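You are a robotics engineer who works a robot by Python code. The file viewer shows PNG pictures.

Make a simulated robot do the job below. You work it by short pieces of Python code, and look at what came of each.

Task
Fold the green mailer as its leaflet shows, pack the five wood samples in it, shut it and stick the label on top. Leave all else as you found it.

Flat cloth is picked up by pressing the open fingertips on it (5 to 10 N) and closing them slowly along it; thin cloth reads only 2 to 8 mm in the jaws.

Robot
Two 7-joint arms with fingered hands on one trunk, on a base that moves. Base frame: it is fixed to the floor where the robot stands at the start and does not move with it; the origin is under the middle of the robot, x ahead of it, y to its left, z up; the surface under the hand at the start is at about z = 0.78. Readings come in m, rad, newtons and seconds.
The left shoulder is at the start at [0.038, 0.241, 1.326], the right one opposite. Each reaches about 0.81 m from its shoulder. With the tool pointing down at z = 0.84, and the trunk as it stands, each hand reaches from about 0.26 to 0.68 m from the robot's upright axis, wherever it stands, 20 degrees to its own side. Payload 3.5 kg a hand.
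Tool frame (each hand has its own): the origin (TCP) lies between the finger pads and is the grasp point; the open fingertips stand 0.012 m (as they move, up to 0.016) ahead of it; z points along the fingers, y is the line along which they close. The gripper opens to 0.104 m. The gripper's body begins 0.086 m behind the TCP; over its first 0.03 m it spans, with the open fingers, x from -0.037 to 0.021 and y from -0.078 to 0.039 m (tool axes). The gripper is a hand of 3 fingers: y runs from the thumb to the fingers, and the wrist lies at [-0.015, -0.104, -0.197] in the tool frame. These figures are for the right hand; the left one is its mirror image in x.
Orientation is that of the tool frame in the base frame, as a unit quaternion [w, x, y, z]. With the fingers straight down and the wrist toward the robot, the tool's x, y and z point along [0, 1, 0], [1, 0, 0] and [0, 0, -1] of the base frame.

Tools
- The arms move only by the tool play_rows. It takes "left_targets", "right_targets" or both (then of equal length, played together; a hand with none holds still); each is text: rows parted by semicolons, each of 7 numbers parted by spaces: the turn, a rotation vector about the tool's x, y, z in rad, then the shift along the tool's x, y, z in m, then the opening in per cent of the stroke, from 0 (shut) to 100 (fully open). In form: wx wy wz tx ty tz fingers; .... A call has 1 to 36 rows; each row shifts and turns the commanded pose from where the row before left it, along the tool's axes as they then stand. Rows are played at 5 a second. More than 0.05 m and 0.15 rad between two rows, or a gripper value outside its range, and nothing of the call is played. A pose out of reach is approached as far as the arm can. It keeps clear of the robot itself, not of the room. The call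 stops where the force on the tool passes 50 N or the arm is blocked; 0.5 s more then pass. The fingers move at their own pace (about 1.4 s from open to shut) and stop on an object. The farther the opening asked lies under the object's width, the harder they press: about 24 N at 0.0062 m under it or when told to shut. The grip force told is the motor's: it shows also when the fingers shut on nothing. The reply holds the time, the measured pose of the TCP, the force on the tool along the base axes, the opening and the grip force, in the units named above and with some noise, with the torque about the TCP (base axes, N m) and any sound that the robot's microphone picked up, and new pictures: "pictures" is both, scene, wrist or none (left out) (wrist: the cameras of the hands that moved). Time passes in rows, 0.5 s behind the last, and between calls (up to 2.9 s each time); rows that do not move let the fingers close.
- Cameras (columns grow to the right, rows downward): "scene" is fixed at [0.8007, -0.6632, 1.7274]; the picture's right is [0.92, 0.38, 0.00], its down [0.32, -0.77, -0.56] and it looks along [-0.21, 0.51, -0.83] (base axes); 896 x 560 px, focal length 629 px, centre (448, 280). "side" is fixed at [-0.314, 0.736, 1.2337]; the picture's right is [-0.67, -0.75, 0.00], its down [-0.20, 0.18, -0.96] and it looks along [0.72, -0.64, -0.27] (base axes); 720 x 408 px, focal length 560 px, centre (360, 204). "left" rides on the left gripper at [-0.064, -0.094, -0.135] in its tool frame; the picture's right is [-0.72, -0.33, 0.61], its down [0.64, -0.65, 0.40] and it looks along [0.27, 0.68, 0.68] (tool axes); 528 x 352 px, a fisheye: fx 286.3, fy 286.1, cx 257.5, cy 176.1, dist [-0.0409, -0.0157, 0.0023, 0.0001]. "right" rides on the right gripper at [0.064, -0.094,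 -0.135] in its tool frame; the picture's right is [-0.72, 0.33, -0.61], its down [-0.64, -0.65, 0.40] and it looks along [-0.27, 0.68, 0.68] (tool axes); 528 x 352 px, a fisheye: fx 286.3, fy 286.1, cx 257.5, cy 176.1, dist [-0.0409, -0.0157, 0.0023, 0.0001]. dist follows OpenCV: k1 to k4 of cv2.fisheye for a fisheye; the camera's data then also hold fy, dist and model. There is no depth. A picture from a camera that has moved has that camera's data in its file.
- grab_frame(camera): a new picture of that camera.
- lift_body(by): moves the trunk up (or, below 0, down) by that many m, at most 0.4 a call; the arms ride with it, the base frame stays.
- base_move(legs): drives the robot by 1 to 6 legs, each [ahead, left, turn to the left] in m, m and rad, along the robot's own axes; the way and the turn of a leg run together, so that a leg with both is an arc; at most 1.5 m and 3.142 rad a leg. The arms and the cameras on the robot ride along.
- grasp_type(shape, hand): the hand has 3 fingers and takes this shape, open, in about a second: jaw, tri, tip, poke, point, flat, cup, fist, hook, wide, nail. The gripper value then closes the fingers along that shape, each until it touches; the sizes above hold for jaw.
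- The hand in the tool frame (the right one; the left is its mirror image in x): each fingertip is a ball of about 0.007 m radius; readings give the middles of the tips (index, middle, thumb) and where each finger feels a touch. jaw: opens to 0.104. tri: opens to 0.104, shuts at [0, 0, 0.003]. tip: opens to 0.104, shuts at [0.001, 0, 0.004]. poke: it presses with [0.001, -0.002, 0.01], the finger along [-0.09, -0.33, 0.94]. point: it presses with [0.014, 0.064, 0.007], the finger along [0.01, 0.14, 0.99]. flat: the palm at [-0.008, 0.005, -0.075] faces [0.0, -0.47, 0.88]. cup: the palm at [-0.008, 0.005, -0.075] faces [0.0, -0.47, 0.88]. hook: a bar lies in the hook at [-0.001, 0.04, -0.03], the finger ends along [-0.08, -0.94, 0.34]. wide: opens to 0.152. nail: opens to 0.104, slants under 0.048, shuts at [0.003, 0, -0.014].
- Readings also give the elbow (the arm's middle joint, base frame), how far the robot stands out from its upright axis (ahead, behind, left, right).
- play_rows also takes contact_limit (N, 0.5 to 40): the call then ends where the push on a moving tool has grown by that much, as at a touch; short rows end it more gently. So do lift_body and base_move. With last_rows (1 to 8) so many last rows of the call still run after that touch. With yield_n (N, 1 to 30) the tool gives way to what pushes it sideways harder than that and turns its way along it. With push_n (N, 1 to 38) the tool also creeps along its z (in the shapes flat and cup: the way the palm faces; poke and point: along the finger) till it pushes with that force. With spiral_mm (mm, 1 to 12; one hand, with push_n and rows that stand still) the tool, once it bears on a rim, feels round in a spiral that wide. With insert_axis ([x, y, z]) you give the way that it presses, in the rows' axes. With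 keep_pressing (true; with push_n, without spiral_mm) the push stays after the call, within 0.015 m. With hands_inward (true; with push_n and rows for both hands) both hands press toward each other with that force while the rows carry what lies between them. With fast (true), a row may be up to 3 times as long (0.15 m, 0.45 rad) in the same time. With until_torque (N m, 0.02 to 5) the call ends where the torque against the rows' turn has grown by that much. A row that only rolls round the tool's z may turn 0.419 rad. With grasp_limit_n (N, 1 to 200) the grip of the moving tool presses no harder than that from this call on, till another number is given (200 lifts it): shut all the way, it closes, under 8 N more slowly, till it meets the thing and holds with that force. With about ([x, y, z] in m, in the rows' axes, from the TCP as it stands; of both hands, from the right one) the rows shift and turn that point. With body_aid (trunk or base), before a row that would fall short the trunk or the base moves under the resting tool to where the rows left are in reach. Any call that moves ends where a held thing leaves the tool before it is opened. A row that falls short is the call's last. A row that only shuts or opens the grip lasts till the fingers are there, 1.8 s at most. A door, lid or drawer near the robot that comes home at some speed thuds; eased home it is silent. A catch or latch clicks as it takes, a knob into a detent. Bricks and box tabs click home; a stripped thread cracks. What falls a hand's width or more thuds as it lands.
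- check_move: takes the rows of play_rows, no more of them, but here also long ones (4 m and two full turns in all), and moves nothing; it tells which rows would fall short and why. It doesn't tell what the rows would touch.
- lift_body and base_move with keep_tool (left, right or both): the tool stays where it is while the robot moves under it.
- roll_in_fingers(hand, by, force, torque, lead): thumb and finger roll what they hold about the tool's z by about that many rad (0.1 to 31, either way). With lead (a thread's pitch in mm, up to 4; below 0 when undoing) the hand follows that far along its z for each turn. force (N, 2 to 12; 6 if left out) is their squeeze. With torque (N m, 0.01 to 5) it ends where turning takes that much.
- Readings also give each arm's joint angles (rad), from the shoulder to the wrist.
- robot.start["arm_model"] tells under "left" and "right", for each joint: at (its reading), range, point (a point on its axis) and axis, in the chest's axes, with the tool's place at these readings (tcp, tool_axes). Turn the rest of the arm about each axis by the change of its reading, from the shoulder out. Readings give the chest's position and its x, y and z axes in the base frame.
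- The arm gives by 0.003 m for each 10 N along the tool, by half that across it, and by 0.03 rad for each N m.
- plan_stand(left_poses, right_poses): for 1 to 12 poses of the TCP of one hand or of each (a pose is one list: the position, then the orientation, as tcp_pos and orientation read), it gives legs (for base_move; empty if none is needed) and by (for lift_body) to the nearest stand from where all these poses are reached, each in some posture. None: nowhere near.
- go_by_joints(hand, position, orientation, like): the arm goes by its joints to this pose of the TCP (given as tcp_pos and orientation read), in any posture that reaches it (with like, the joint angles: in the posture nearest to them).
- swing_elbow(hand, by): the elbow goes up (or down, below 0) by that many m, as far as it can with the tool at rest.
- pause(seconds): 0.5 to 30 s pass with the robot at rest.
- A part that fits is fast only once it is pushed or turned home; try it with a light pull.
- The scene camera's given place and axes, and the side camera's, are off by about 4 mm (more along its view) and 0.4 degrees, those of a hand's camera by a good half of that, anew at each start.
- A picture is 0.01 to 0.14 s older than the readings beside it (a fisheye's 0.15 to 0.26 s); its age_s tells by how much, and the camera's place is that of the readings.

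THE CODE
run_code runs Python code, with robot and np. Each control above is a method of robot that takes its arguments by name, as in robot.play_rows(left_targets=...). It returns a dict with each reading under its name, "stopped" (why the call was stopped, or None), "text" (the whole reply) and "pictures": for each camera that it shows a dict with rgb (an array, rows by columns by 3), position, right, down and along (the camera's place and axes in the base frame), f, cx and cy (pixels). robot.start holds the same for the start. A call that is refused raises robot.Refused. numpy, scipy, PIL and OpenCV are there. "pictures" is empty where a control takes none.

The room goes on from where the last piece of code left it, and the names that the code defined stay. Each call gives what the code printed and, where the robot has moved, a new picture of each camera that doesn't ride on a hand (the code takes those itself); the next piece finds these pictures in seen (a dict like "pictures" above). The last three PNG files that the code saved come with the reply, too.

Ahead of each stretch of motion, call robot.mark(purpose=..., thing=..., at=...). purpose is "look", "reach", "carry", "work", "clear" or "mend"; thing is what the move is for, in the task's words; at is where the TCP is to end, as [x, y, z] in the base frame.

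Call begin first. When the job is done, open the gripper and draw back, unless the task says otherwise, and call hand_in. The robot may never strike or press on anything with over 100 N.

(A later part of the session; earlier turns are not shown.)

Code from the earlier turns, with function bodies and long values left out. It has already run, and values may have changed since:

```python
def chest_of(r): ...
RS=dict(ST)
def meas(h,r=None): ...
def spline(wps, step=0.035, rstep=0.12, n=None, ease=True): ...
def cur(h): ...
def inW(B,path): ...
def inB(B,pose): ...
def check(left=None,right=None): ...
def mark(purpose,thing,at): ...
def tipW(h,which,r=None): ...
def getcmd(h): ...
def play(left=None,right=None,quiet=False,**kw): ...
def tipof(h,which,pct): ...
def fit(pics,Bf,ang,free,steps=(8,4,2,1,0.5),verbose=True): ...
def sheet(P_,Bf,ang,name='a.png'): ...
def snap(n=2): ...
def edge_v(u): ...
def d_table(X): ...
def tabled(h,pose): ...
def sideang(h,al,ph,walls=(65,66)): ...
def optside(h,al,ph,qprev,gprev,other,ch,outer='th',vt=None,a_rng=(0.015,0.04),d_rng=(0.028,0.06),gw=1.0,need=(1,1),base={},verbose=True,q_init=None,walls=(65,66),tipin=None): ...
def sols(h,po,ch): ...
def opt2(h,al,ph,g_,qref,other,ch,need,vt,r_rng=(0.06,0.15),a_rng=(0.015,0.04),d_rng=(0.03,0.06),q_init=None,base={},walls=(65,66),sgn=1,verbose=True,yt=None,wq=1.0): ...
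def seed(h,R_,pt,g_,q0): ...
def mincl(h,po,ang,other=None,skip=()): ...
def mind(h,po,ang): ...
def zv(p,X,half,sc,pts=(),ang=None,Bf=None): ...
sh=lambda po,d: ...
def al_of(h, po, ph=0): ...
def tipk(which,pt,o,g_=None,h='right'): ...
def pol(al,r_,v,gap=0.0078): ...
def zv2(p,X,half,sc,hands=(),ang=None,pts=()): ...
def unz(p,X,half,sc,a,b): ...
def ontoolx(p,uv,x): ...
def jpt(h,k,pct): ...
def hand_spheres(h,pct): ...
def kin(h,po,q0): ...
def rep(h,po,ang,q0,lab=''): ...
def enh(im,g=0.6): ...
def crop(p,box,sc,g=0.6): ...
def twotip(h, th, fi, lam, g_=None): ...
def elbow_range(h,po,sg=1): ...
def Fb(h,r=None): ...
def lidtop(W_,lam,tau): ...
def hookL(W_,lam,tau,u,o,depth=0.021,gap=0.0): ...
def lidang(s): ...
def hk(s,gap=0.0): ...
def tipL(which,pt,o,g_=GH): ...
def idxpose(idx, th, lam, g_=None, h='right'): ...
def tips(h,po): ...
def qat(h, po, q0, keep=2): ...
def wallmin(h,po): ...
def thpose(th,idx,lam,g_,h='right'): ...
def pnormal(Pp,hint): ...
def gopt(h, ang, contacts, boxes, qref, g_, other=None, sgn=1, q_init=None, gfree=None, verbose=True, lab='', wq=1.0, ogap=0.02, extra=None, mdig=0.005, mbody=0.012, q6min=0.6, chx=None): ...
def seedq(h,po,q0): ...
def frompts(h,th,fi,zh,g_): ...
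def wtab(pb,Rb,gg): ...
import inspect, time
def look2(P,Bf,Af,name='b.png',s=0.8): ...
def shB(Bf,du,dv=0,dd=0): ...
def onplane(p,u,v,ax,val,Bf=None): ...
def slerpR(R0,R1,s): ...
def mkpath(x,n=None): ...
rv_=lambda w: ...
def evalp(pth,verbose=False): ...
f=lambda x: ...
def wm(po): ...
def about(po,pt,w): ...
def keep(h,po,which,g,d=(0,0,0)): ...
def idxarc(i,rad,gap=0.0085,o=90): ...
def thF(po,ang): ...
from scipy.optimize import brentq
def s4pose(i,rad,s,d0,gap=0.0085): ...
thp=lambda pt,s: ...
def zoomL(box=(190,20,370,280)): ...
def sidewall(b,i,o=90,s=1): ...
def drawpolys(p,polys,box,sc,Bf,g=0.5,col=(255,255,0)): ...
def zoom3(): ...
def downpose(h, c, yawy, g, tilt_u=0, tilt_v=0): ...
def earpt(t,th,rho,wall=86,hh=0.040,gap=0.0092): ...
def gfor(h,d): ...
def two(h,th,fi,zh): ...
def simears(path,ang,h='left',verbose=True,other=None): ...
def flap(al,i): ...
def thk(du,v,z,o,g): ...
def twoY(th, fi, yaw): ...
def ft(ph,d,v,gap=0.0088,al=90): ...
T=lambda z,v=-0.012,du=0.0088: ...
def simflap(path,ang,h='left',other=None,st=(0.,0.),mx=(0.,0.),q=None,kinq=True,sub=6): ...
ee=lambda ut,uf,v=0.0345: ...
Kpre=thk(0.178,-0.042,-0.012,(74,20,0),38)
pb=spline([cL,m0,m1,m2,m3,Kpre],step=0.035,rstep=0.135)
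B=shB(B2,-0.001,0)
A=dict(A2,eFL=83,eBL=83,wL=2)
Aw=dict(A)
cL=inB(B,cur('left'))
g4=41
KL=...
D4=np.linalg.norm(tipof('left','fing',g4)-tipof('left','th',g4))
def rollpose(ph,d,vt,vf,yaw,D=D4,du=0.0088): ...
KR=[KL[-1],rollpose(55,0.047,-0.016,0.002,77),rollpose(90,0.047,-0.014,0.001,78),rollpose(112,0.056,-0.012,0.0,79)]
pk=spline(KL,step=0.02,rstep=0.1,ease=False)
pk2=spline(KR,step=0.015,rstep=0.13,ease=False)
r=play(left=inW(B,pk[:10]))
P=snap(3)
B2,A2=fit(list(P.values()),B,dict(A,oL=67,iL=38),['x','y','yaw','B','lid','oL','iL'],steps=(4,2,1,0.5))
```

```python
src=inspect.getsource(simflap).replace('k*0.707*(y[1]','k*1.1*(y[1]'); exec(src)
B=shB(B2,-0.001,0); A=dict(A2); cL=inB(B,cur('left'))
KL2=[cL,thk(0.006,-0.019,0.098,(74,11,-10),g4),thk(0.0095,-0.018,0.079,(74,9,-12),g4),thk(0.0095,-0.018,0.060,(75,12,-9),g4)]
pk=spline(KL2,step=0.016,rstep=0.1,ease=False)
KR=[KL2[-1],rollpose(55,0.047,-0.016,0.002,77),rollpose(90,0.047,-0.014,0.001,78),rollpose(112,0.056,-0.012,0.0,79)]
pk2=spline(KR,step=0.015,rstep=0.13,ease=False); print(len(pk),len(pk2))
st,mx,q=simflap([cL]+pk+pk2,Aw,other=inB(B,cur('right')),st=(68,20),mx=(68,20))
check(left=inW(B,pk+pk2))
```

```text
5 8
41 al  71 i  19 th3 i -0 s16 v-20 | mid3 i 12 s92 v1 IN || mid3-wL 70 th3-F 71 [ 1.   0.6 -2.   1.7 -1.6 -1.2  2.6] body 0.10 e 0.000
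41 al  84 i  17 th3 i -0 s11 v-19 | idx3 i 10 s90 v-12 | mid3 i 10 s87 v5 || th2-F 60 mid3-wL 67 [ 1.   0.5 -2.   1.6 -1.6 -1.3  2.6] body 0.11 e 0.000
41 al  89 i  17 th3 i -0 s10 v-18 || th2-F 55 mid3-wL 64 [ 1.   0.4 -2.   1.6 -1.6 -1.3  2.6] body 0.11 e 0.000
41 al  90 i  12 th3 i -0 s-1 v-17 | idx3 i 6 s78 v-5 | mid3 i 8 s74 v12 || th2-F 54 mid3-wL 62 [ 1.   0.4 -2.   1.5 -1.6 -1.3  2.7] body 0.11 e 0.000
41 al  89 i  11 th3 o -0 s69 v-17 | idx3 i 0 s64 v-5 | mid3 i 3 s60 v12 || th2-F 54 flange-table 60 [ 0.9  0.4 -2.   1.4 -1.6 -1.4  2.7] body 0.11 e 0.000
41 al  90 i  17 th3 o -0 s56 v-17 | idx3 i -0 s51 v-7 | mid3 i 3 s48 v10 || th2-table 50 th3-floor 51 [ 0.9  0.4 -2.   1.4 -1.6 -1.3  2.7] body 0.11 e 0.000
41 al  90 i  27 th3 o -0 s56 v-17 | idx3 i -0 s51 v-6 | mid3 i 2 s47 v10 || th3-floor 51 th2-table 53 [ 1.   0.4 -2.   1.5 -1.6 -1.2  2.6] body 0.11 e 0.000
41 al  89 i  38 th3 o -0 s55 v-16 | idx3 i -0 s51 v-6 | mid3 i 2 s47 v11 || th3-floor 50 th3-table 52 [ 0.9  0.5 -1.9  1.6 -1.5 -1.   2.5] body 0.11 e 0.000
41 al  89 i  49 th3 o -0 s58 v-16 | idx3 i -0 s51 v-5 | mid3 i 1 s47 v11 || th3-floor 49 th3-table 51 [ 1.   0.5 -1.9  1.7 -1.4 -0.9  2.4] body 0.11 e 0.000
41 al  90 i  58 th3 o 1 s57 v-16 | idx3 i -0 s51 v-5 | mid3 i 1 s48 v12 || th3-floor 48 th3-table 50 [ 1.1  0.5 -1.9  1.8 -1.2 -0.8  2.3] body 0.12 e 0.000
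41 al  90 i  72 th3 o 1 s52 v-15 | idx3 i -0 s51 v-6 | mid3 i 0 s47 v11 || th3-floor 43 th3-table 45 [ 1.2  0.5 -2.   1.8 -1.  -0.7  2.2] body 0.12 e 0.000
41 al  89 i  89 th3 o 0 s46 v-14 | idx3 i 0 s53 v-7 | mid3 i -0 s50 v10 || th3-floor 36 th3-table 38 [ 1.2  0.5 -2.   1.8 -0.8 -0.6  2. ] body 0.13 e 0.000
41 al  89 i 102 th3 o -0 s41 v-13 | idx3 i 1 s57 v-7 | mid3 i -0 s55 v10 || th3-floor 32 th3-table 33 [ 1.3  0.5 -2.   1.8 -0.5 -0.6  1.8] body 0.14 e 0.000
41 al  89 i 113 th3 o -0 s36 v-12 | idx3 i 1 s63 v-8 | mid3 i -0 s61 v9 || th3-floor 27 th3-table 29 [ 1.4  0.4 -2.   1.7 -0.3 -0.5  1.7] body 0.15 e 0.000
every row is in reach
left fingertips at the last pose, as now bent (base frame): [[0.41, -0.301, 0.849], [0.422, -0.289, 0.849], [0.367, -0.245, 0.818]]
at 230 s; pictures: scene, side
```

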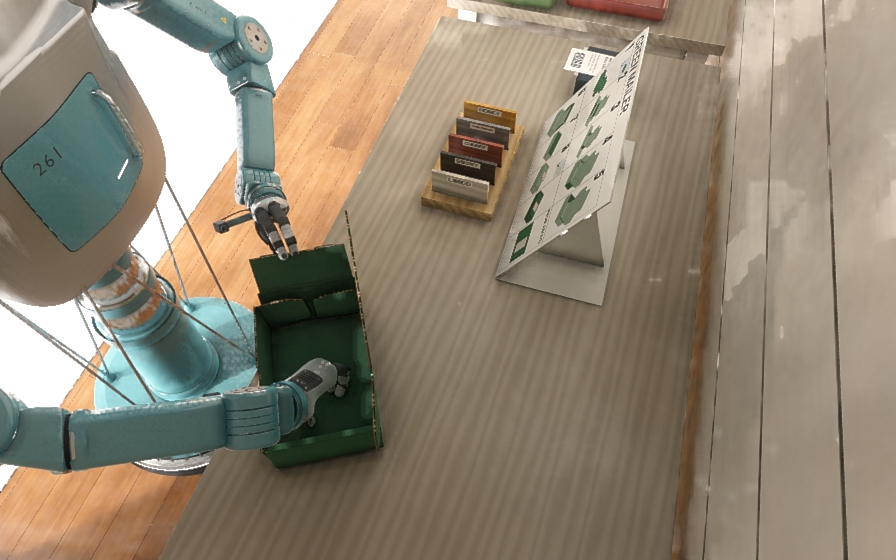

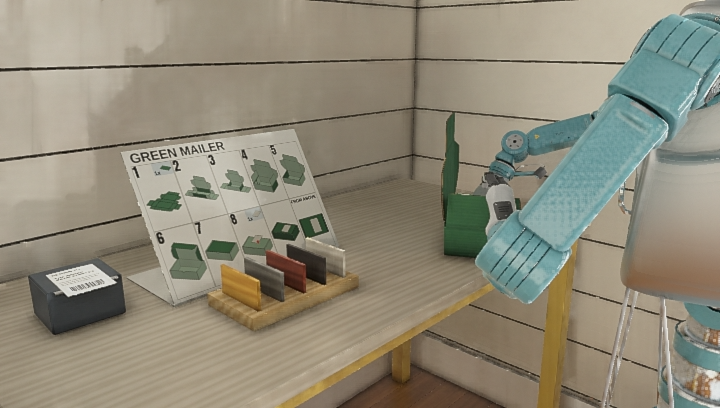

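```python
mark('work','left side wall of the mailer',B.W(pk2[-1][0]))
r=play(left=inW(B,pk+pk2[:1]))
print(Fb('left'),Fb('right'),r['left_fingertips'])
P=snap(3)
B2,A2=fit(list(P.values()),B,dict(A,oL=90,iL=27,eFL=90,eBL=90),['x','y','yaw','B','lid','oL','iL'],steps=(4,2,1,0.5))
sheet(P,B2,A2)
for h in ('left','right'): print(h,[B2.B(tipW(h,k)).round(4) for k in ('idx','mid','th')])
```

```text
t 231.7 stopped: None
  left p [ 0.3693 -0.2471  0.8885] dcmd mm [-4.5  2.6 10.8] drot [-0.018 -0.016 -0.001] F [-7.2, 9.2, 22.9] T [-0.01, 0.28, -0.12] w 0.0587 0.1
     q [0.56, 0.513, -1.363, 1.562, -2.033, -0.791, 2.758] elbow [0.0695, 0.1087, 0.9661] wall 0.97
  right p [ 0.4716 -0.3805  0.7944] dcmd mm [-0.2  3.  13.9] drot [-0.007 -0.004 -0.006] F [-3.6, -2.6, 25.7] T [-0.33, 0.22, -0.01] w 0.0457 0.1
     q [1.145, 0.599, -1.389, 1.148, -1.346, 0.852, 2.072] elbow [0.25, -0.6272, 1.0841] wall 0.23
  * left_touch : [[-0.0098, 0.041, 0.0123], None, [-0.0065, -0.0247, 0.0102]]
     rel [array([-3.7,  3.9,  8. ]), None, array([-4.8, -0.4,  8.7])]
  * right_touch : [[0.0092, 0.0323, 0.0126], None, [0.0026, -0.0348, 0.0119]]
     rel [array([3.5, 2.5, 8.2]), None, array([ 3.3, -3.9,  9.9])]
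[-11.7  -0.8  22.9] [ 0.1 -4.4 25.7] [[-0.0061, 0.0371, 0.0043], [0.011, 0.0379, 0.004], [-0.0017, -0.0243, 0.0015]]
fit [ 0.4522 -0.3472] 34.2 shift mm 0.75 0.0 {'B': 87.5, 'wR': 5.0, 'F': 84, 'eFR': 92, 'eBR': 91, 'oR': 90, 'iR': 180, 'lid': 1.2, 'tuck': -1.5, 'wL': 2, 'eBL': 90, 'eFL': 90, 'oL': 87.5, 'iL': 23.0} cost 4361
left [array([-0.1143, -0.0095,  0.1434]), array([-0.1192,  0.0069,  0.142 ]), array([-0.1337, -0.0186,  0.0856])]
right [array([0.0125, 0.0131, 0.0103]), array([0.0235, 0.0261, 0.0107]), array([ 0.0618, -0.0228,  0.0126])]
at 232 s; pictures: scene, side, a.png
```

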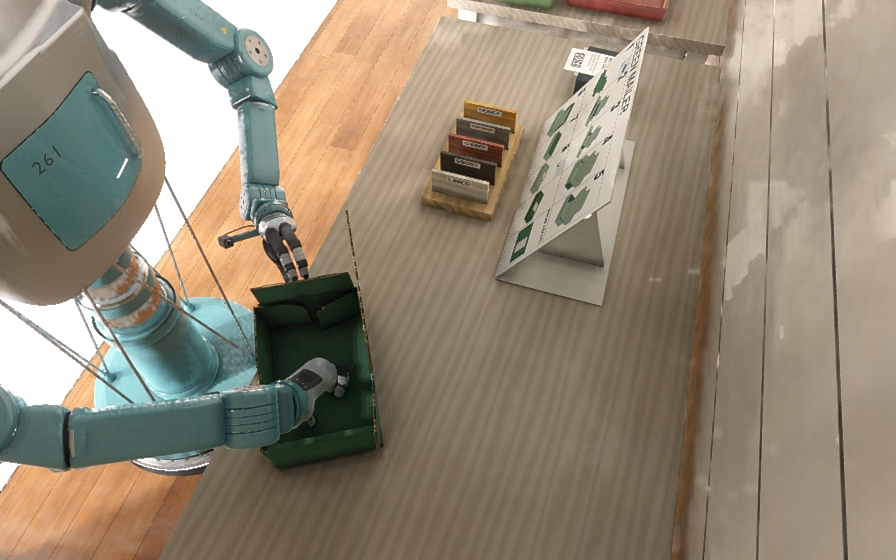

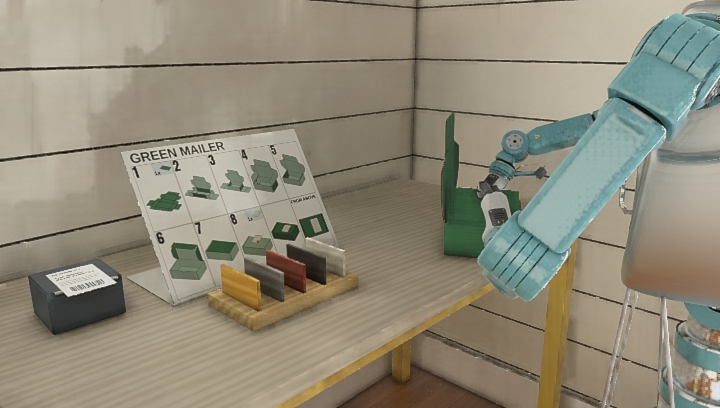

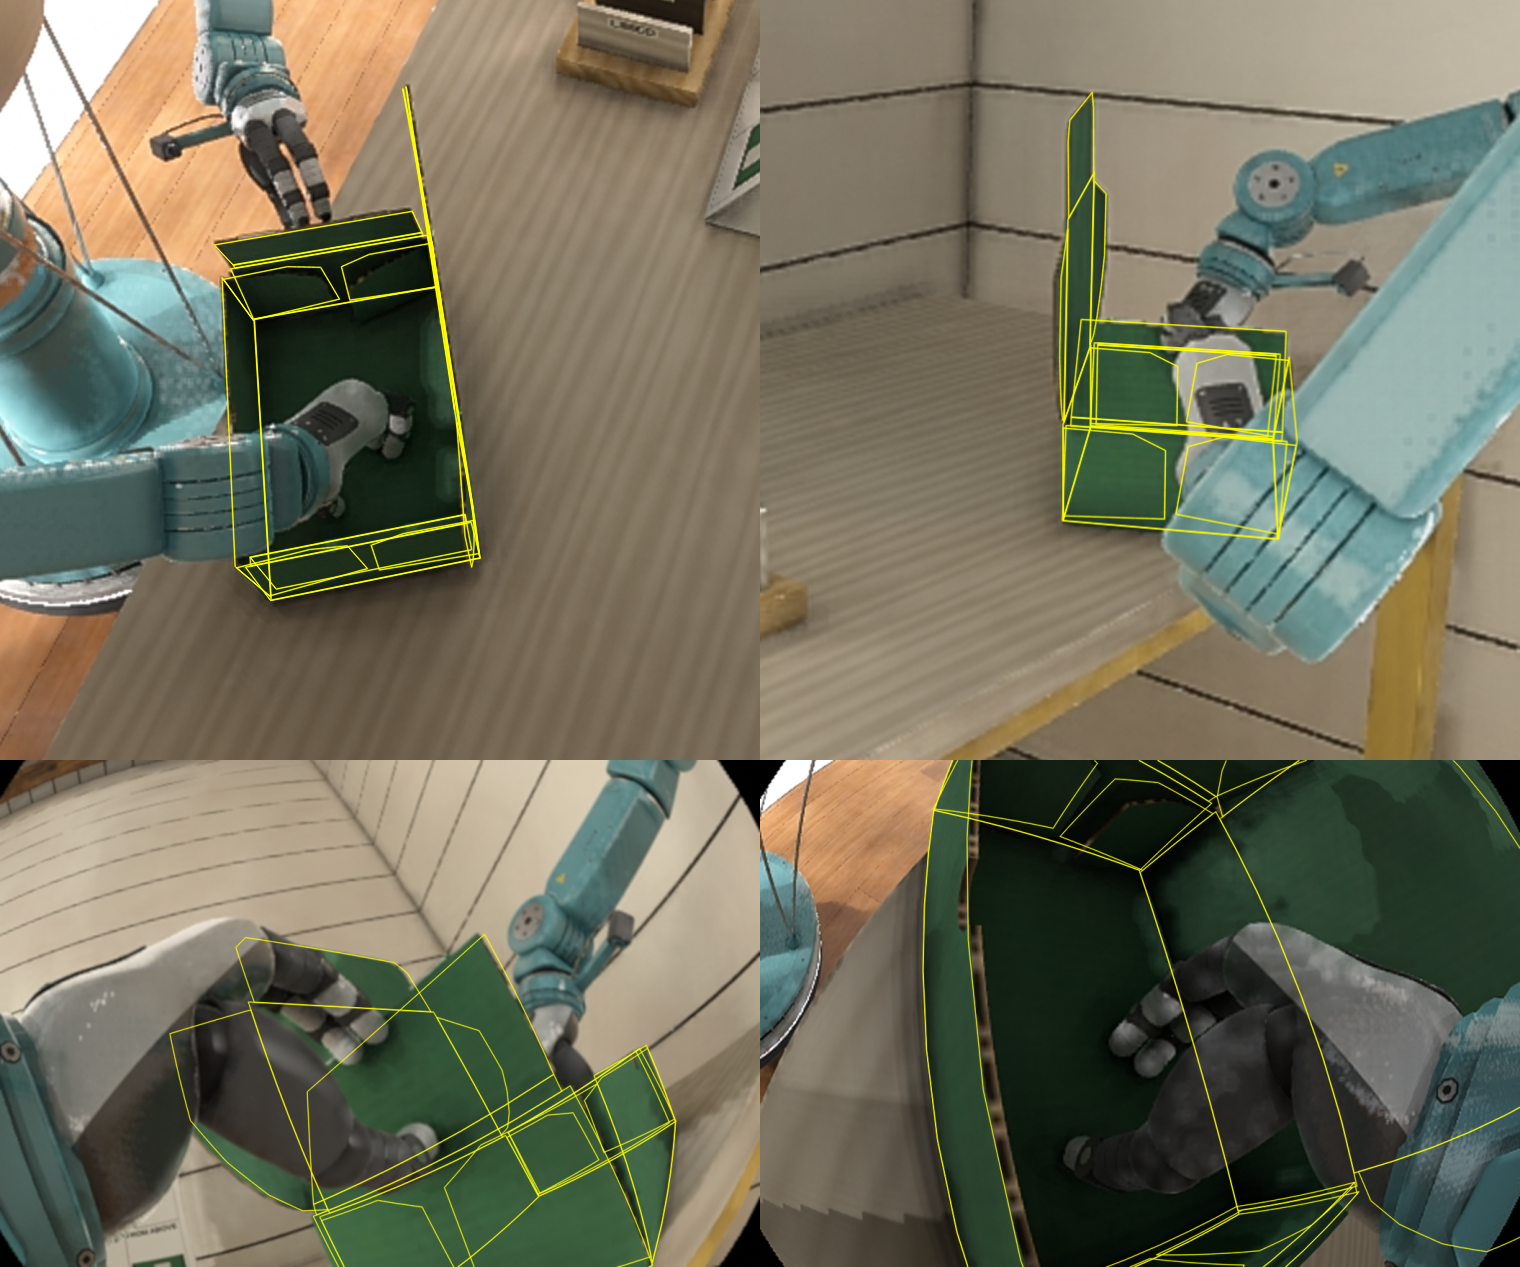

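```python
B=shB(B2,-0.0025,0); A=dict(A2,oL=90); cL=inB(B,cur('left')); print(tips('left',cL),cL[1][:,2].round(2),cL[1][:,1].round(2), B.B(tipW('left','th')))
Ka=thk(0.0115,-0.018,0.0825,(76,30,-6),g4); Kb=thk(0.014,-0.017,0.0845,(77,47,-4),g4); Kc=thk(0.014,-0.016,0.073,(78,56,-3),g4); Kd=thk(0.0115,-0.015,0.056,(78,60,-2),g4)
Ke=rollpose(95,0.050,-0.013,0.001,78); Kf=rollpose(112,0.056,-0.012,0.0,79)
for k in (Ka,Kb,Kc,Kd,Ke,Kf): print(tips('left',k),np.degrees(np.arcsin(-k[1][2,2])).round())
K0=(cL[0]*0.45+Ka[0]*0.55+[0,0,0.002],slerpR(cL[1],Ka[1],0.45),g4)
p1=[K0,Ka]+spline([Ka,Kb],step=0.015,rstep=0.11,ease=False); p2=spline([Kb,Kc,Kd,Ke,Kf],step=0.012,rstep=0.12,ease=False)
st,mx,q=simflap(p1[1:]+p2,dict(Aw,F=84),other=inB(B,cur('right')),st=(88,30),mx=(90,30))
check(left=inW(B,p1+p2))
```

```text
[array([-0.1073, -0.0074,  0.1331]), array([-0.111 ,  0.0093,  0.1311]), array([-0.1304, -0.017 ,  0.0601])] [ 0.92  0.23 -0.32] [0.28 0.21 0.94] [-0.1312 -0.0186  0.0856]
[array([-0.0974, -0.0073,  0.1493]), array([-0.1013,  0.0094,  0.1477]), array([-0.1345, -0.018 ,  0.0825])] 30.0
[array([-0.0818, -0.0056,  0.1371]), array([-0.0853,  0.0112,  0.1359]), array([-0.137 , -0.017 ,  0.0845])] 47.0
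[array([-0.074 , -0.0053,  0.1161]), array([-0.0772,  0.0116,  0.115 ]), array([-0.137, -0.016,  0.073])] 56.0
[array([-0.0684, -0.005 ,  0.0945]), array([-0.0715,  0.0119,  0.0936]), array([-0.1345, -0.015 ,  0.056 ])] 60.0
[array([-0.0665, -0.0075,  0.0872]), array([-0.0687,  0.0095,  0.0867]), array([-0.1318, -0.013 ,  0.0465])] 58.0
[array([-0.0616, -0.0086,  0.0692]), array([-0.0632,  0.0086,  0.0688]), array([-0.1318, -0.012 ,  0.0375])] 66.0
41 al  89 i  32 th3 o 1 s78 v-18 | idx3 i -0 s70 v-6 | mid3 i 2 s67 v11 || th2-F 58 mid3-lid 63 [ 0.6  0.6 -1.3  1.8 -1.6 -0.5  2.3] body 0.09 e 0.000
41 al  87 i  40 th3 o 1 s78 v-17 | idx3 i -0 s70 v-5 | mid3 i 2 s66 v11 || th2-F 59 mid3-lid 62 [ 0.7  0.6 -1.4  1.8 -1.3 -0.5  2.1] body 0.10 e 0.000
41 al  85 i  48 th3 o 0 s79 v-17 | idx3 i -0 s71 v-5 | mid3 i 2 s67 v12 || th2-F 60 mid2-lid 62 [ 0.8  0.6 -1.5  1.9 -1.  -0.5  1.9] body 0.10 e 0.000
41 al  84 i  55 th3 o 0 s80 v-17 | idx3 i -0 s71 v-5 | mid3 i 1 s67 v12 || mid2-lid 61 th2-F 61 [ 1.   0.6 -1.6  1.9 -0.7 -0.6  1.8] body 0.11 e 0.000
41 al  89 i  61 th3 o 4 s75 v-16 | idx3 i -0 s60 v-4 | mid3 i 1 s57 v12 || th2-F 60 mid2-lid 60 [ 1.1  0.6 -1.7  1.9 -0.5 -0.6  1.6] body 0.12 e 0.000
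41 al  90 i  73 th3 o 5 s66 v-16 | idx3 i 0 s55 v-4 | mid3 i -0 s51 v13 || th3-floor 57 th3-table 58 [ 1.2  0.6 -1.8  1.9 -0.4 -0.6  1.6] body 0.13 e 0.000
41 al  89 i  88 th3 o 2 s56 v-15 | idx3 i 1 s55 v-4 | mid3 i -0 s52 v13 || th3-floor 47 th3-table 48 [ 1.2  0.5 -1.8  1.8 -0.3 -0.6  1.6] body 0.13 e 0.000
41 al  89 i  99 th3 o -0 s44 v-13 | idx3 i 1 s57 v-7 | mid3 i -0 s55 v10 || th3-floor 35 th3-table 36 [ 1.2  0.5 -1.8  1.8 -0.4 -0.5  1.6] body 0.14 e 0.000
41 al  89 i 113 th3 o -0 s36 v-12 | idx3 i 1 s63 v-8 | mid3 i -0 s61 v9 || th3-floor 27 th3-table 29 [ 1.3  0.4 -2.   1.7 -0.2 -0.5  1.6] body 0.15 e 0.000
every row is in reach
left fingertips at the last pose, as now bent (base frame): [[0.409, -0.3, 0.849], [0.421, -0.288, 0.849], [0.372, -0.254, 0.823]]
at 232 s; pictures: scene, side
```

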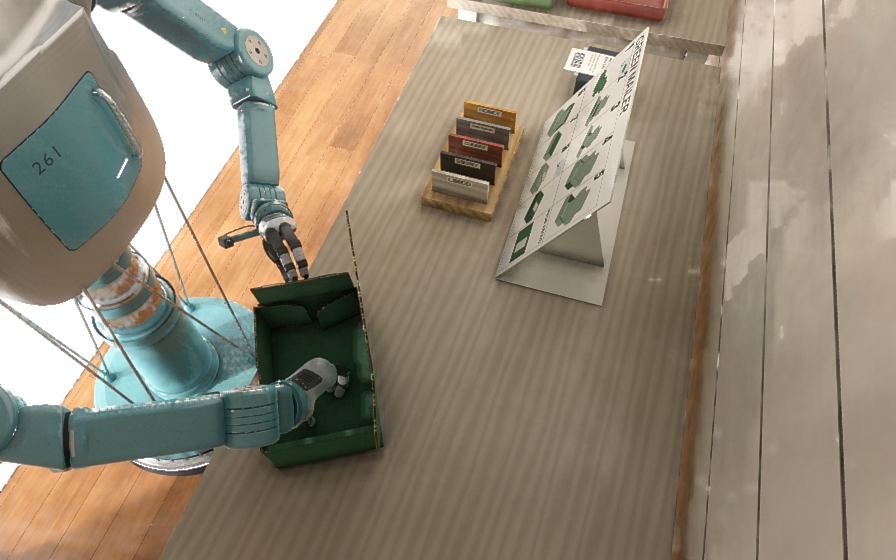

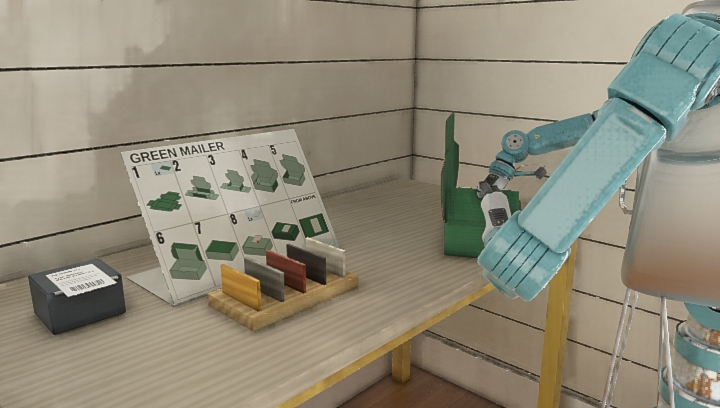

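```python
Ka=thk(0.011,-0.018,0.0745,(76,30,-6),g4); Kb=thk(0.014,-0.017,0.0765,(77,47,-4),g4); Kc=thk(0.015,-0.016,0.072,(78,56,-3),g4)
K0=(cL[0]*0.45+Ka[0]*0.55+[0,0,0.001],slerpR(cL[1],Ka[1],0.45),g4)
p1=[K0,Ka]+spline([Ka,Kb,Kc],step=0.015,rstep=0.11,ease=False)
mark('mend','left inner wall of the mailer',B.W(p1[-1][0]))
r=play(left=inW(B,p1))
print(Fb('left'),Fb('right'),r['left_fingertips'])
P=snap(3)
B2,A2=fit(list(P.values()),B,dict(A,oL=88,iL=62),['x','y','yaw','B','lid','oL','iL'],steps=(4,2,1,0.5))
sheet(P,B2,A2)
for h in ('left','right'): print(h,[B2.B(tipW(h,k)).round(4) for k in ('idx','mid','th')])
```

```text
t 234.0 stopped: stopped in row 7 (left hand): the held thing left the tool; the commanded pose is now the measured one
  left p [ 0.3814 -0.2573  0.8868] dcmd mm [0.7 1.3 1.2] drot [0.    0.    0.003] F [-0.6, 0.6, 1.2] T [-0.04, -0.02, 0.02] w 0.0638 0.1
     q [0.799, 0.602, -1.412, 1.904, -0.604, -0.482, 1.489] elbow [0.1105, 0.1375, 1.0101] wall 1.00
  right p [ 0.4737 -0.3816  0.7967] dcmd mm [ 1.9  1.9 16.2] drot [-0.004  0.002 -0.002] F [0.3, -1.3, 1.0] T [-0.05, 0.04, 0.0] w 0.0436 0.1
     q [1.15, 0.602, -1.388, 1.154, -1.344, 0.86, 2.072] elbow [0.2503, -0.6307, 1.0827] wall 0.22
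  * left_touch : [[-0.0092, 0.0406, 0.0114], None, None]
     rel [array([-3.1,  1.1,  7.5]), None, None]
  * right_touch : [[0.0096, 0.0322, 0.0121], None, [0.003, -0.0313, 0.0118]]
     rel [array([3.8, 2.2, 8.4]), None, array([ 3.9, -2.6,  9.1])]
[-0.8 -0.2  1.2] [ 1.2 -0.5  1. ] [[-0.0061, 0.0395, 0.0039], [0.011, 0.0379, 0.004], [0.0003, -0.0395, 0.0032]]
fit [ 0.4523 -0.3456] 34.2 shift mm 1.25 1.0 {'B': 87.5, 'wR': 5.0, 'F': 84, 'eFR': 92, 'eBR': 91, 'oR': 90, 'iR': 180, 'lid': 1.8, 'tuck': -1.5, 'wL': 2, 'eBL': 90, 'eFL': 90, 'oL': 92.0, 'iL': 47.5} cost 5878
left [array([-0.0809, -0.0051,  0.131 ]), array([-0.0867,  0.011 ,  0.1291]), array([-0.1387, -0.0174,  0.0782])]
right [array([0.0155, 0.0132, 0.0134]), array([0.0267, 0.0262, 0.013 ]), array([ 0.0637, -0.021 ,  0.0142])]
at 234 s; pictures: scene, side, a.png
```

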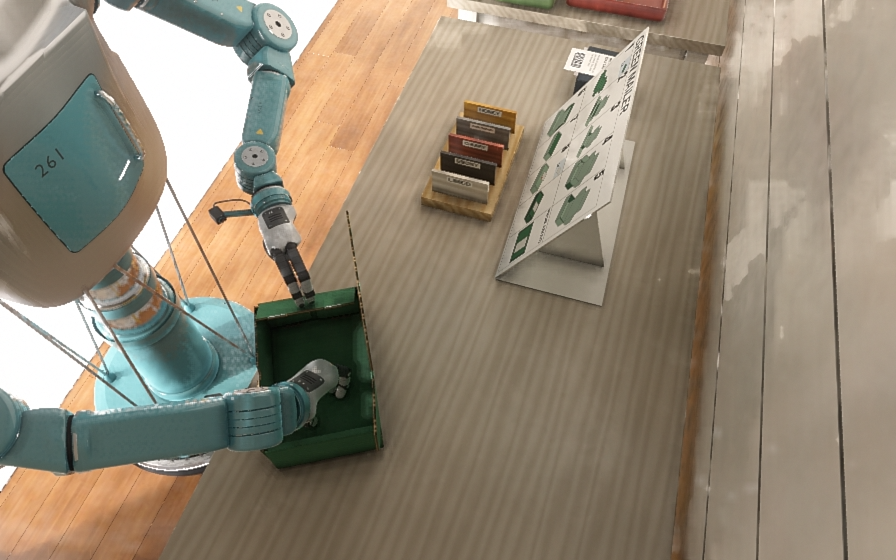

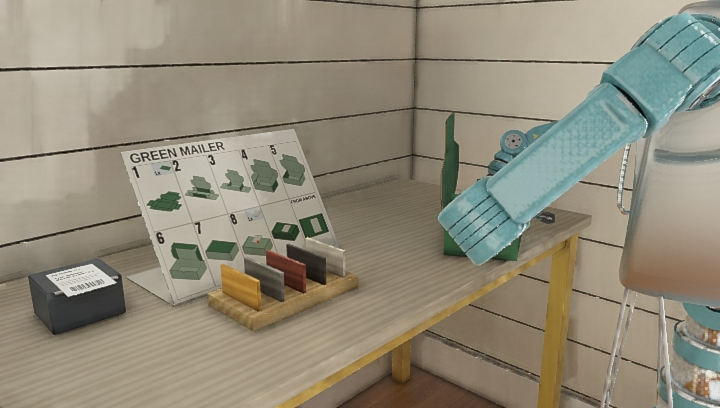

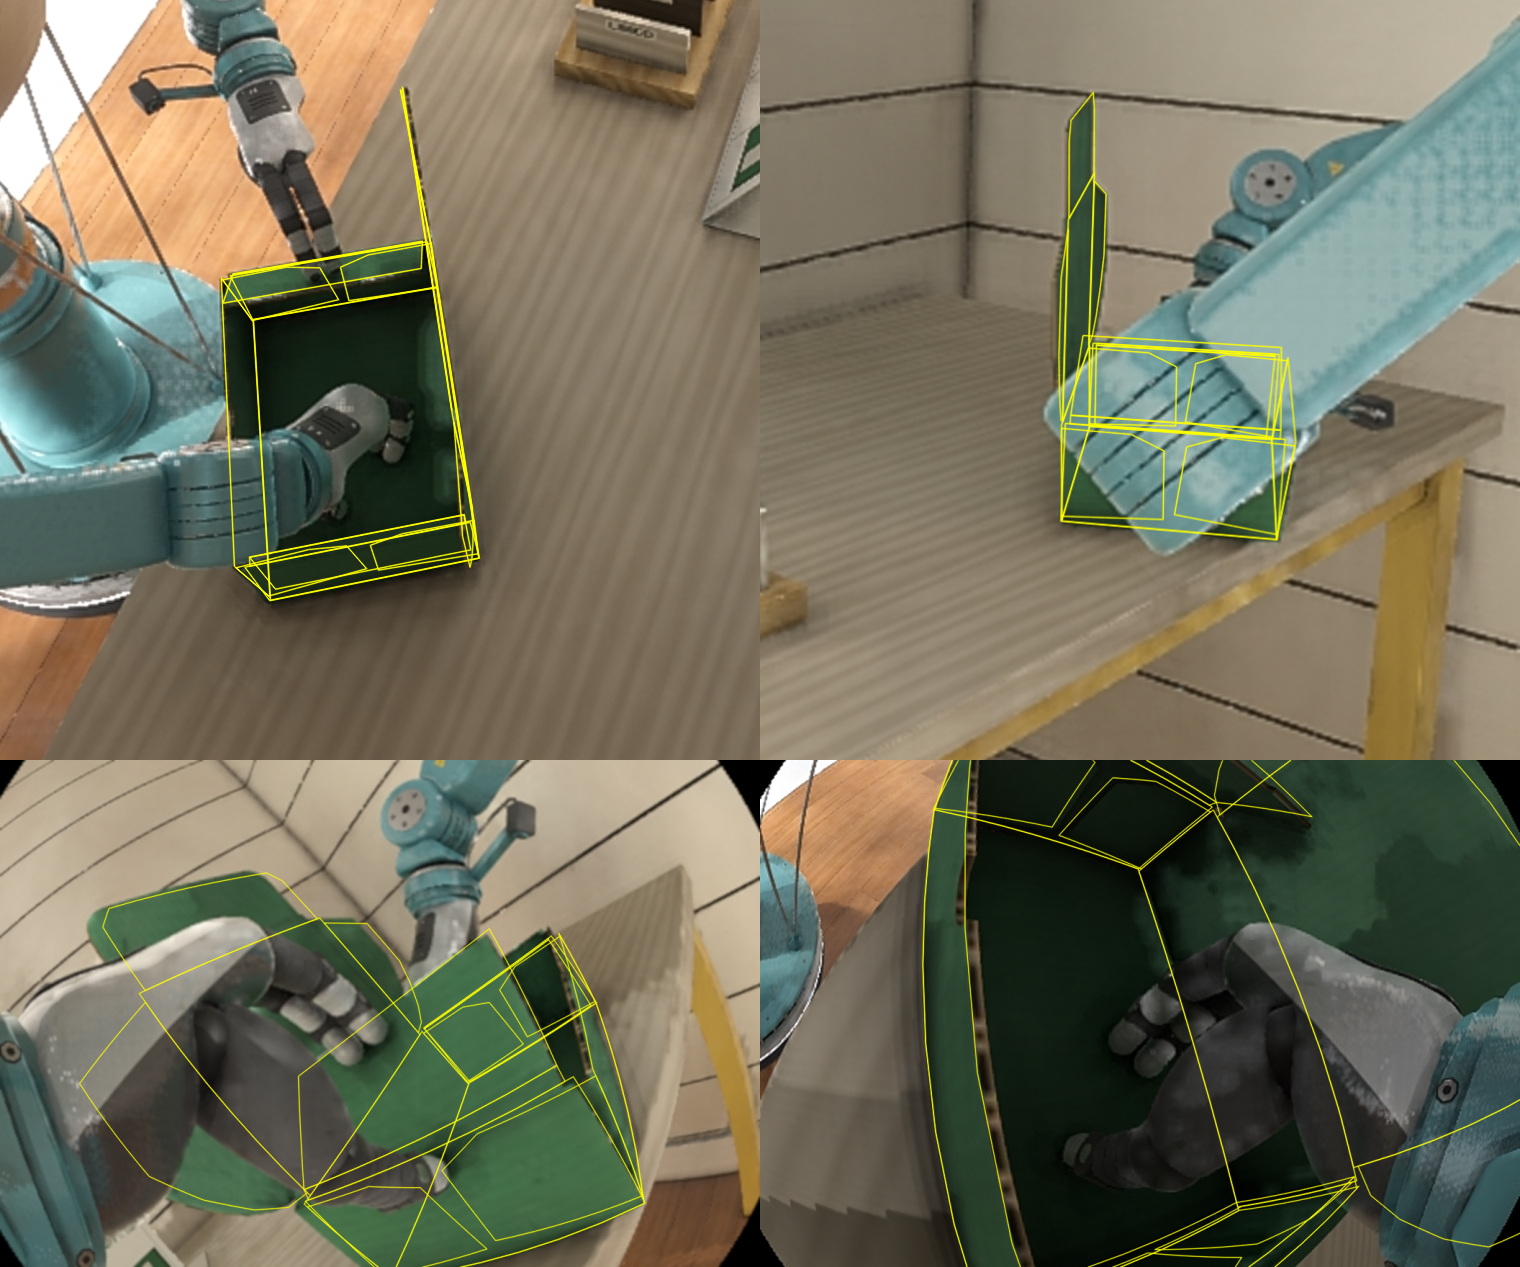

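```python
getcmd('right'); ch=chest_of(RS)
B=shB(B2,-0.002,0); A=dict(A2,oL=90); cL=inB(B,cur('left')); cR=inB(B,cur('right')); print(tips('left',cL),cR[0],inB(B,meas('right'))[0])
Kc=thk(0.014,-0.016,0.070,(78,56,-3),g4); Kd=thk(0.012,-0.015,0.056,(78,60,-2),g4)
Ke=rollpose(95,0.050,-0.013,0.001,78,du=0.010); Kf=rollpose(112,0.056,-0.012,0.0,79,du=0.0095)
p2=spline([cL,Kc,Kd,Ke,Kf],step=0.012,rstep=0.12,ease=False); print(len(p2))
mark('work','left inner wall of the mailer',B.W(p2[-1][0]))
r=play(left=inW(B,p2),right=inW(B,[sh(cR,(0,0,-0.004)),sh(cR,(0,0,-0.007))]))
print(Fb('left'),Fb('right'),r['left_fingertips'])
P=snap(3)
B2,A2=fit(list(P.values()),B,dict(A,oL=90,iL=112),['x','y','yaw','B','lid','oL','iL'],steps=(4,2,1,0.5))
sheet(P,B2,A2)
for h in ('left','right'): print(h,[B2.B(tipW(h,k)).round(4) for k in ('idx','mid','th')])
```

```text
[array([-0.0801, -0.0072,  0.1292]), array([-0.0837,  0.0096,  0.128 ]), array([-0.136 , -0.0184,  0.0772])] [ 0.0435 -0.0016  0.014 ] [ 0.0437 -0.0026  0.017 ]
5
t 235.6 stopped: None
  left p [ 0.3896 -0.268   0.8378] dcmd mm [-0.3 -0.7  0.7] drot [-0.004 -0.002  0.003] F [-0.3, -0.1, 2.4] T [-0.07, -0.12, 0.05] w 0.0641 0.0
     q [1.22, 0.482, -1.803, 1.754, -0.044, -0.487, 1.286] elbow [0.1915, 0.1131, 1.0802] wall 0.97
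  right p [ 0.4773 -0.3787  0.7952] dcmd mm [2.9 2.2 8.5] drot [-0.002 -0.004 -0.002] F [-0.3, 0.2, 17.3] T [-0.34, 0.16, -0.05] w 0.0455 0.1
     q [1.15, 0.593, -1.388, 1.141, -1.347, 0.857, 2.073] elbow [0.2508, -0.627, 1.0815] wall 0.23
  * left_touch : [None, [0.0148, 0.0378, 0.012], None]
     rel [None, array([ 3.9, -1.5,  7.7]), None]
  * right_touch : [[0.0099, 0.031, 0.0127], None, [0.0048, -0.035, 0.0121]]
     rel [array([4.1, 1. , 9. ]), None, array([ 3.8, -3.6,  8.4])]
[-0.1 -0.3  2.4] [-0.3 -0.1 17.3] [[-0.0056, 0.0379, 0.0034], [0.0109, 0.0393, 0.0043], [0.0003, -0.0395, 0.0032]]
fit [ 0.4508 -0.3452] 33.5 shift mm 0.75 -1.0 {'B': 87.5, 'wR': 5.0, 'F': 84, 'eFR': 92, 'eBR': 91, 'oR': 90, 'iR': 180, 'lid': 0.8, 'tuck': -1.5, 'wL': 2, 'eBL': 90, 'eFL': 90, 'oL': 92, 'iL': 112} cost 4863
left [array([-0.0615, -0.0082,  0.07  ]), array([-0.0626,  0.0083,  0.07  ]), array([-0.1327, -0.0136,  0.0395])]
right [array([0.0163, 0.0191, 0.0119]), array([0.0273, 0.0322, 0.0117]), array([ 0.0655, -0.0179,  0.0116])]
at 236 s; pictures: scene, side, a.png
```

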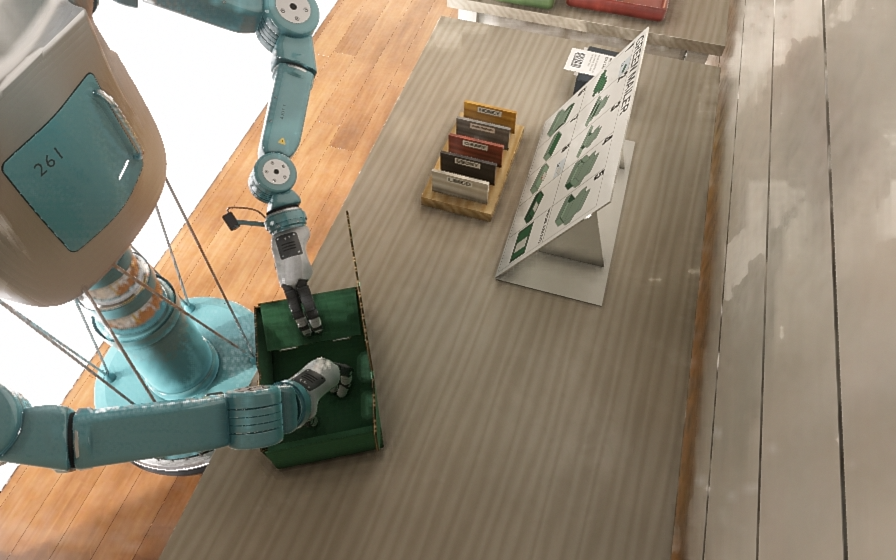

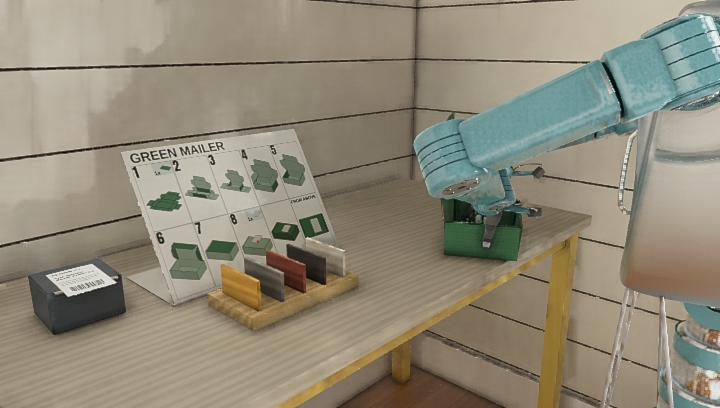

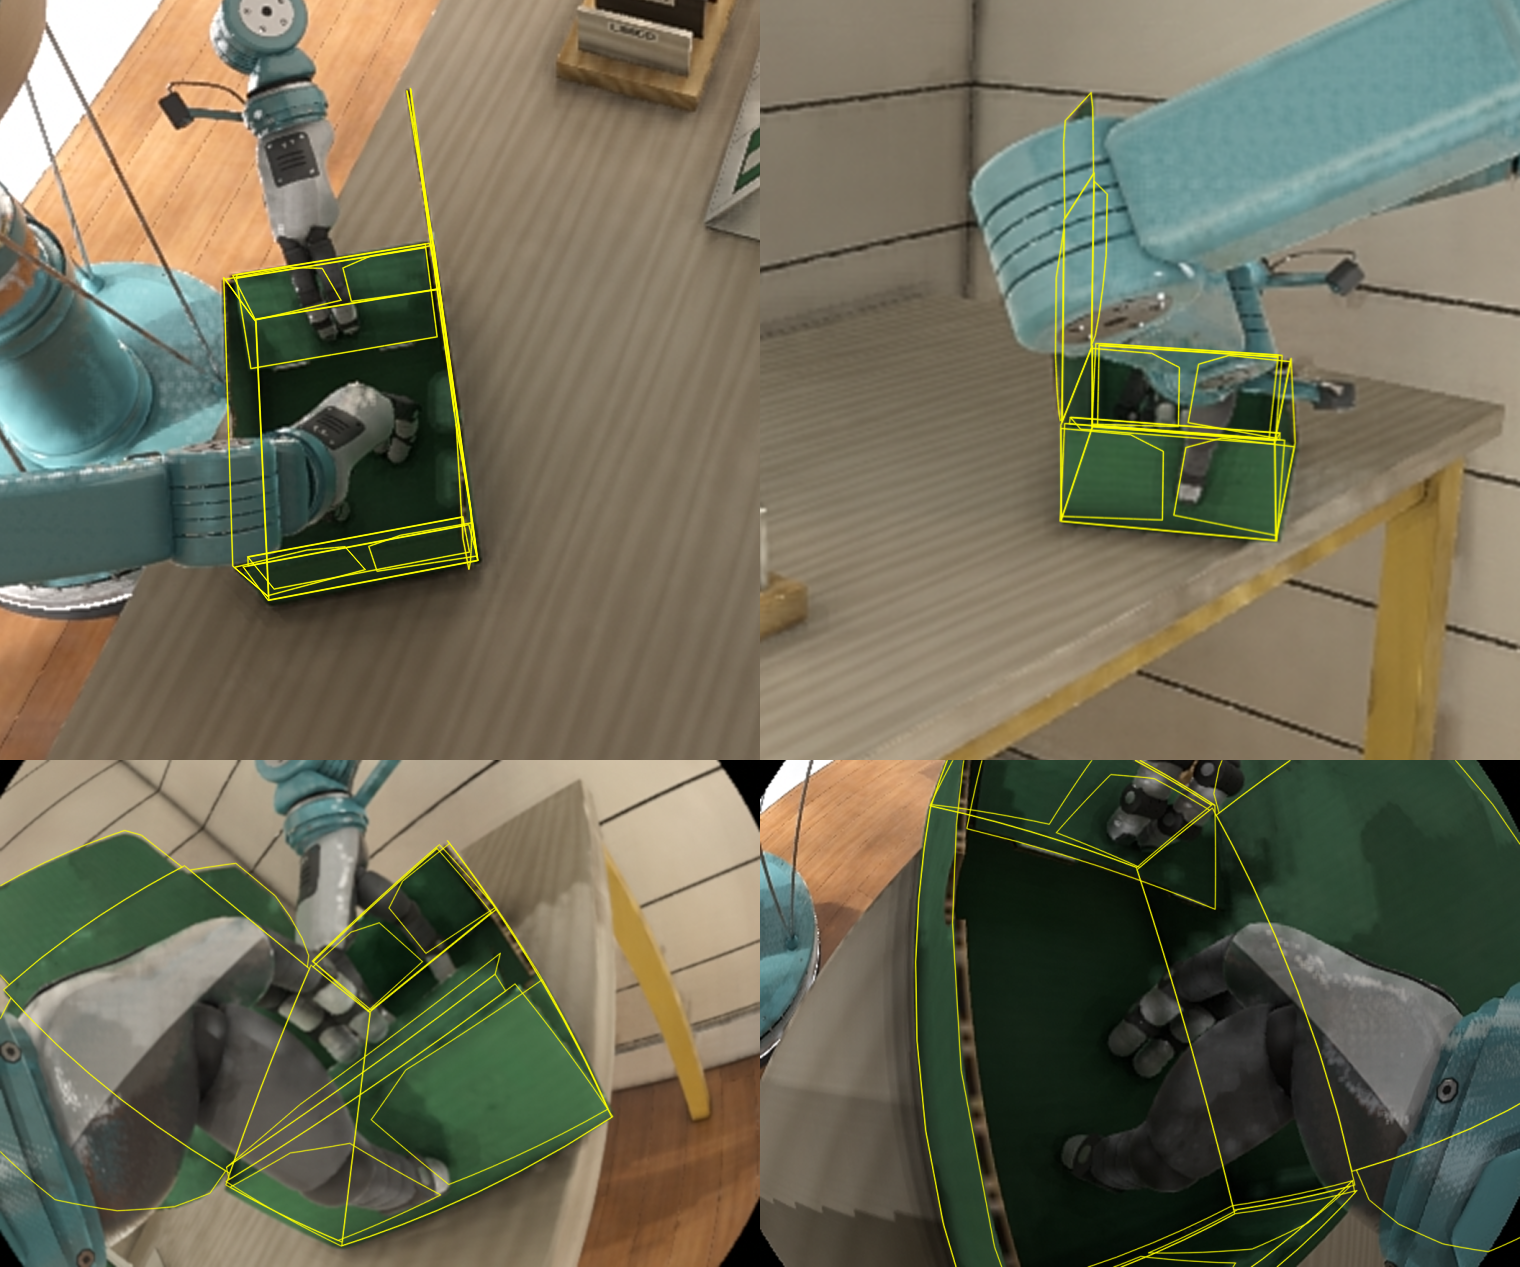

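```python
B=shB(B2,-0.001,0); A=dict(A2,oL=90); cL=inB(B,cur('left')); ch=chest_of(RS)
KC=[cL,twoY(T(0.037,-0.010),ft(134,0.053,-0.001),81),twoY(T(0.035,-0.006),ft(157,0.050,0.0),83),twoY(T(0.033,-0.002),ft(180,0.047,0.0),85)]
for k in KC: print(tips('left',k),round(k[2]),k[1][:,2].round(2))
p3=spline(KC,step=0.006,rstep=0.08,ease=False); print(len(p3))
st,mx,q=simflap([cL]+p3,dict(Aw,F=84),other=inB(B,cur('right')),st=(90,112),mx=(90,112))
check(left=inW(B,p3))
```

```text
[array([-0.0612, -0.0083,  0.0692]), array([-0.0631,  0.0088,  0.0687]), array([-0.1321, -0.0126,  0.0391])] 41 [ 0.39  0.08 -0.92]
[array([-0.072 , -0.0095,  0.0505]), array([-0.0735,  0.0075,  0.0499]), array([-0.1318, -0.01  ,  0.037 ])] 30 [ 0.22  0.03 -0.97]
[array([-0.0883, -0.0085,  0.0371]), array([-0.0896,  0.0085,  0.0366]), array([-0.1318, -0.006 ,  0.035 ])] 18 [ 0.05  0.01 -1.  ]
[array([-0.1078, -0.0085,  0.0313]), array([-0.1076,  0.0085,  0.031 ]), array([-0.1318, -0.002 ,  0.033 ])] 6 [-0.05 -0.   -1.  ]
7
41 al  89 i 113 th3 o -0 s38 v-13 | idx3 i 1 s64 v-8 | mid3 i -0 s62 v9 || th3-floor 29 th3-table 30 [ 1.3  0.5 -1.9  1.8 -0.1 -0.5  1.4] body 0.15 e 0.000
37 al  89 i 121 th3 o -0 s37 v-12 | idx3 i 1 s57 v-9 | mid3 i -0 s56 v8 || th3-floor 28 th3-table 29 [ 1.3  0.4 -1.9  1.7  0.1 -0.5  1.3] body 0.15 e 0.000
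33 al  89 i 129 th3 o -0 s36 v-11 | idx3 i 1 s55 v-9 | mid3 i -0 s54 v8 || th3-floor 28 th3-table 29 [ 1.3  0.4 -1.9  1.7  0.3 -0.5  1.1] body 0.16 e 0.000
28 al  89 i 138 th3 o -0 s36 v-9 | idx3 i 1 s54 v-10 | mid3 i -0 s53 v8 || th3-floor 27 th3-table 28 [ 1.4  0.4 -1.9  1.7  0.5 -0.5  0.9] body 0.16 e 0.000
23 al  89 i 147 th3 o -0 s35 v-8 | idx3 i 1 s52 v-9 | mid3 i -0 s52 v8 || th3-floor 26 th3-table 27 [ 1.4  0.4 -1.9  1.7  0.6 -0.5  0.8] body 0.16 e 0.000
18 al  89 i 157 th3 o -0 s34 v-6 | idx3 i 1 s51 v-9 | mid3 i -0 s51 v9 || mid3-floor 25 th3-table 26 [ 1.5  0.3 -2.   1.6  0.8 -0.5  0.8] body 0.17 e 0.000
12 al  89 i 167 th3 o -0 s33 v-4 | idx3 i 1 s49 v-9 | mid3 i -0 s49 v8 || mid3-floor 22 mid3-table 24 [ 1.5  0.3 -2.   1.6  1.  -0.5  0.6] body 0.17 e 0.000
6 al  89 i 179 th3 o -0 s32 v-2 | idx3 i -0 s48 v-9 | mid3 i 0 s48 v9 || mid3-floor 19 flange-wL 21 [ 1.5  0.3 -2.   1.6  1.1 -0.5  0.5] body 0.17 e 0.000
every row is in reach
left fingertips at the last pose, as now bent (base frame): [[0.398, -0.281, 0.81], [0.414, -0.272, 0.809], [0.361, -0.214, 0.814]]
at 236 s; pictures: scene, side
```

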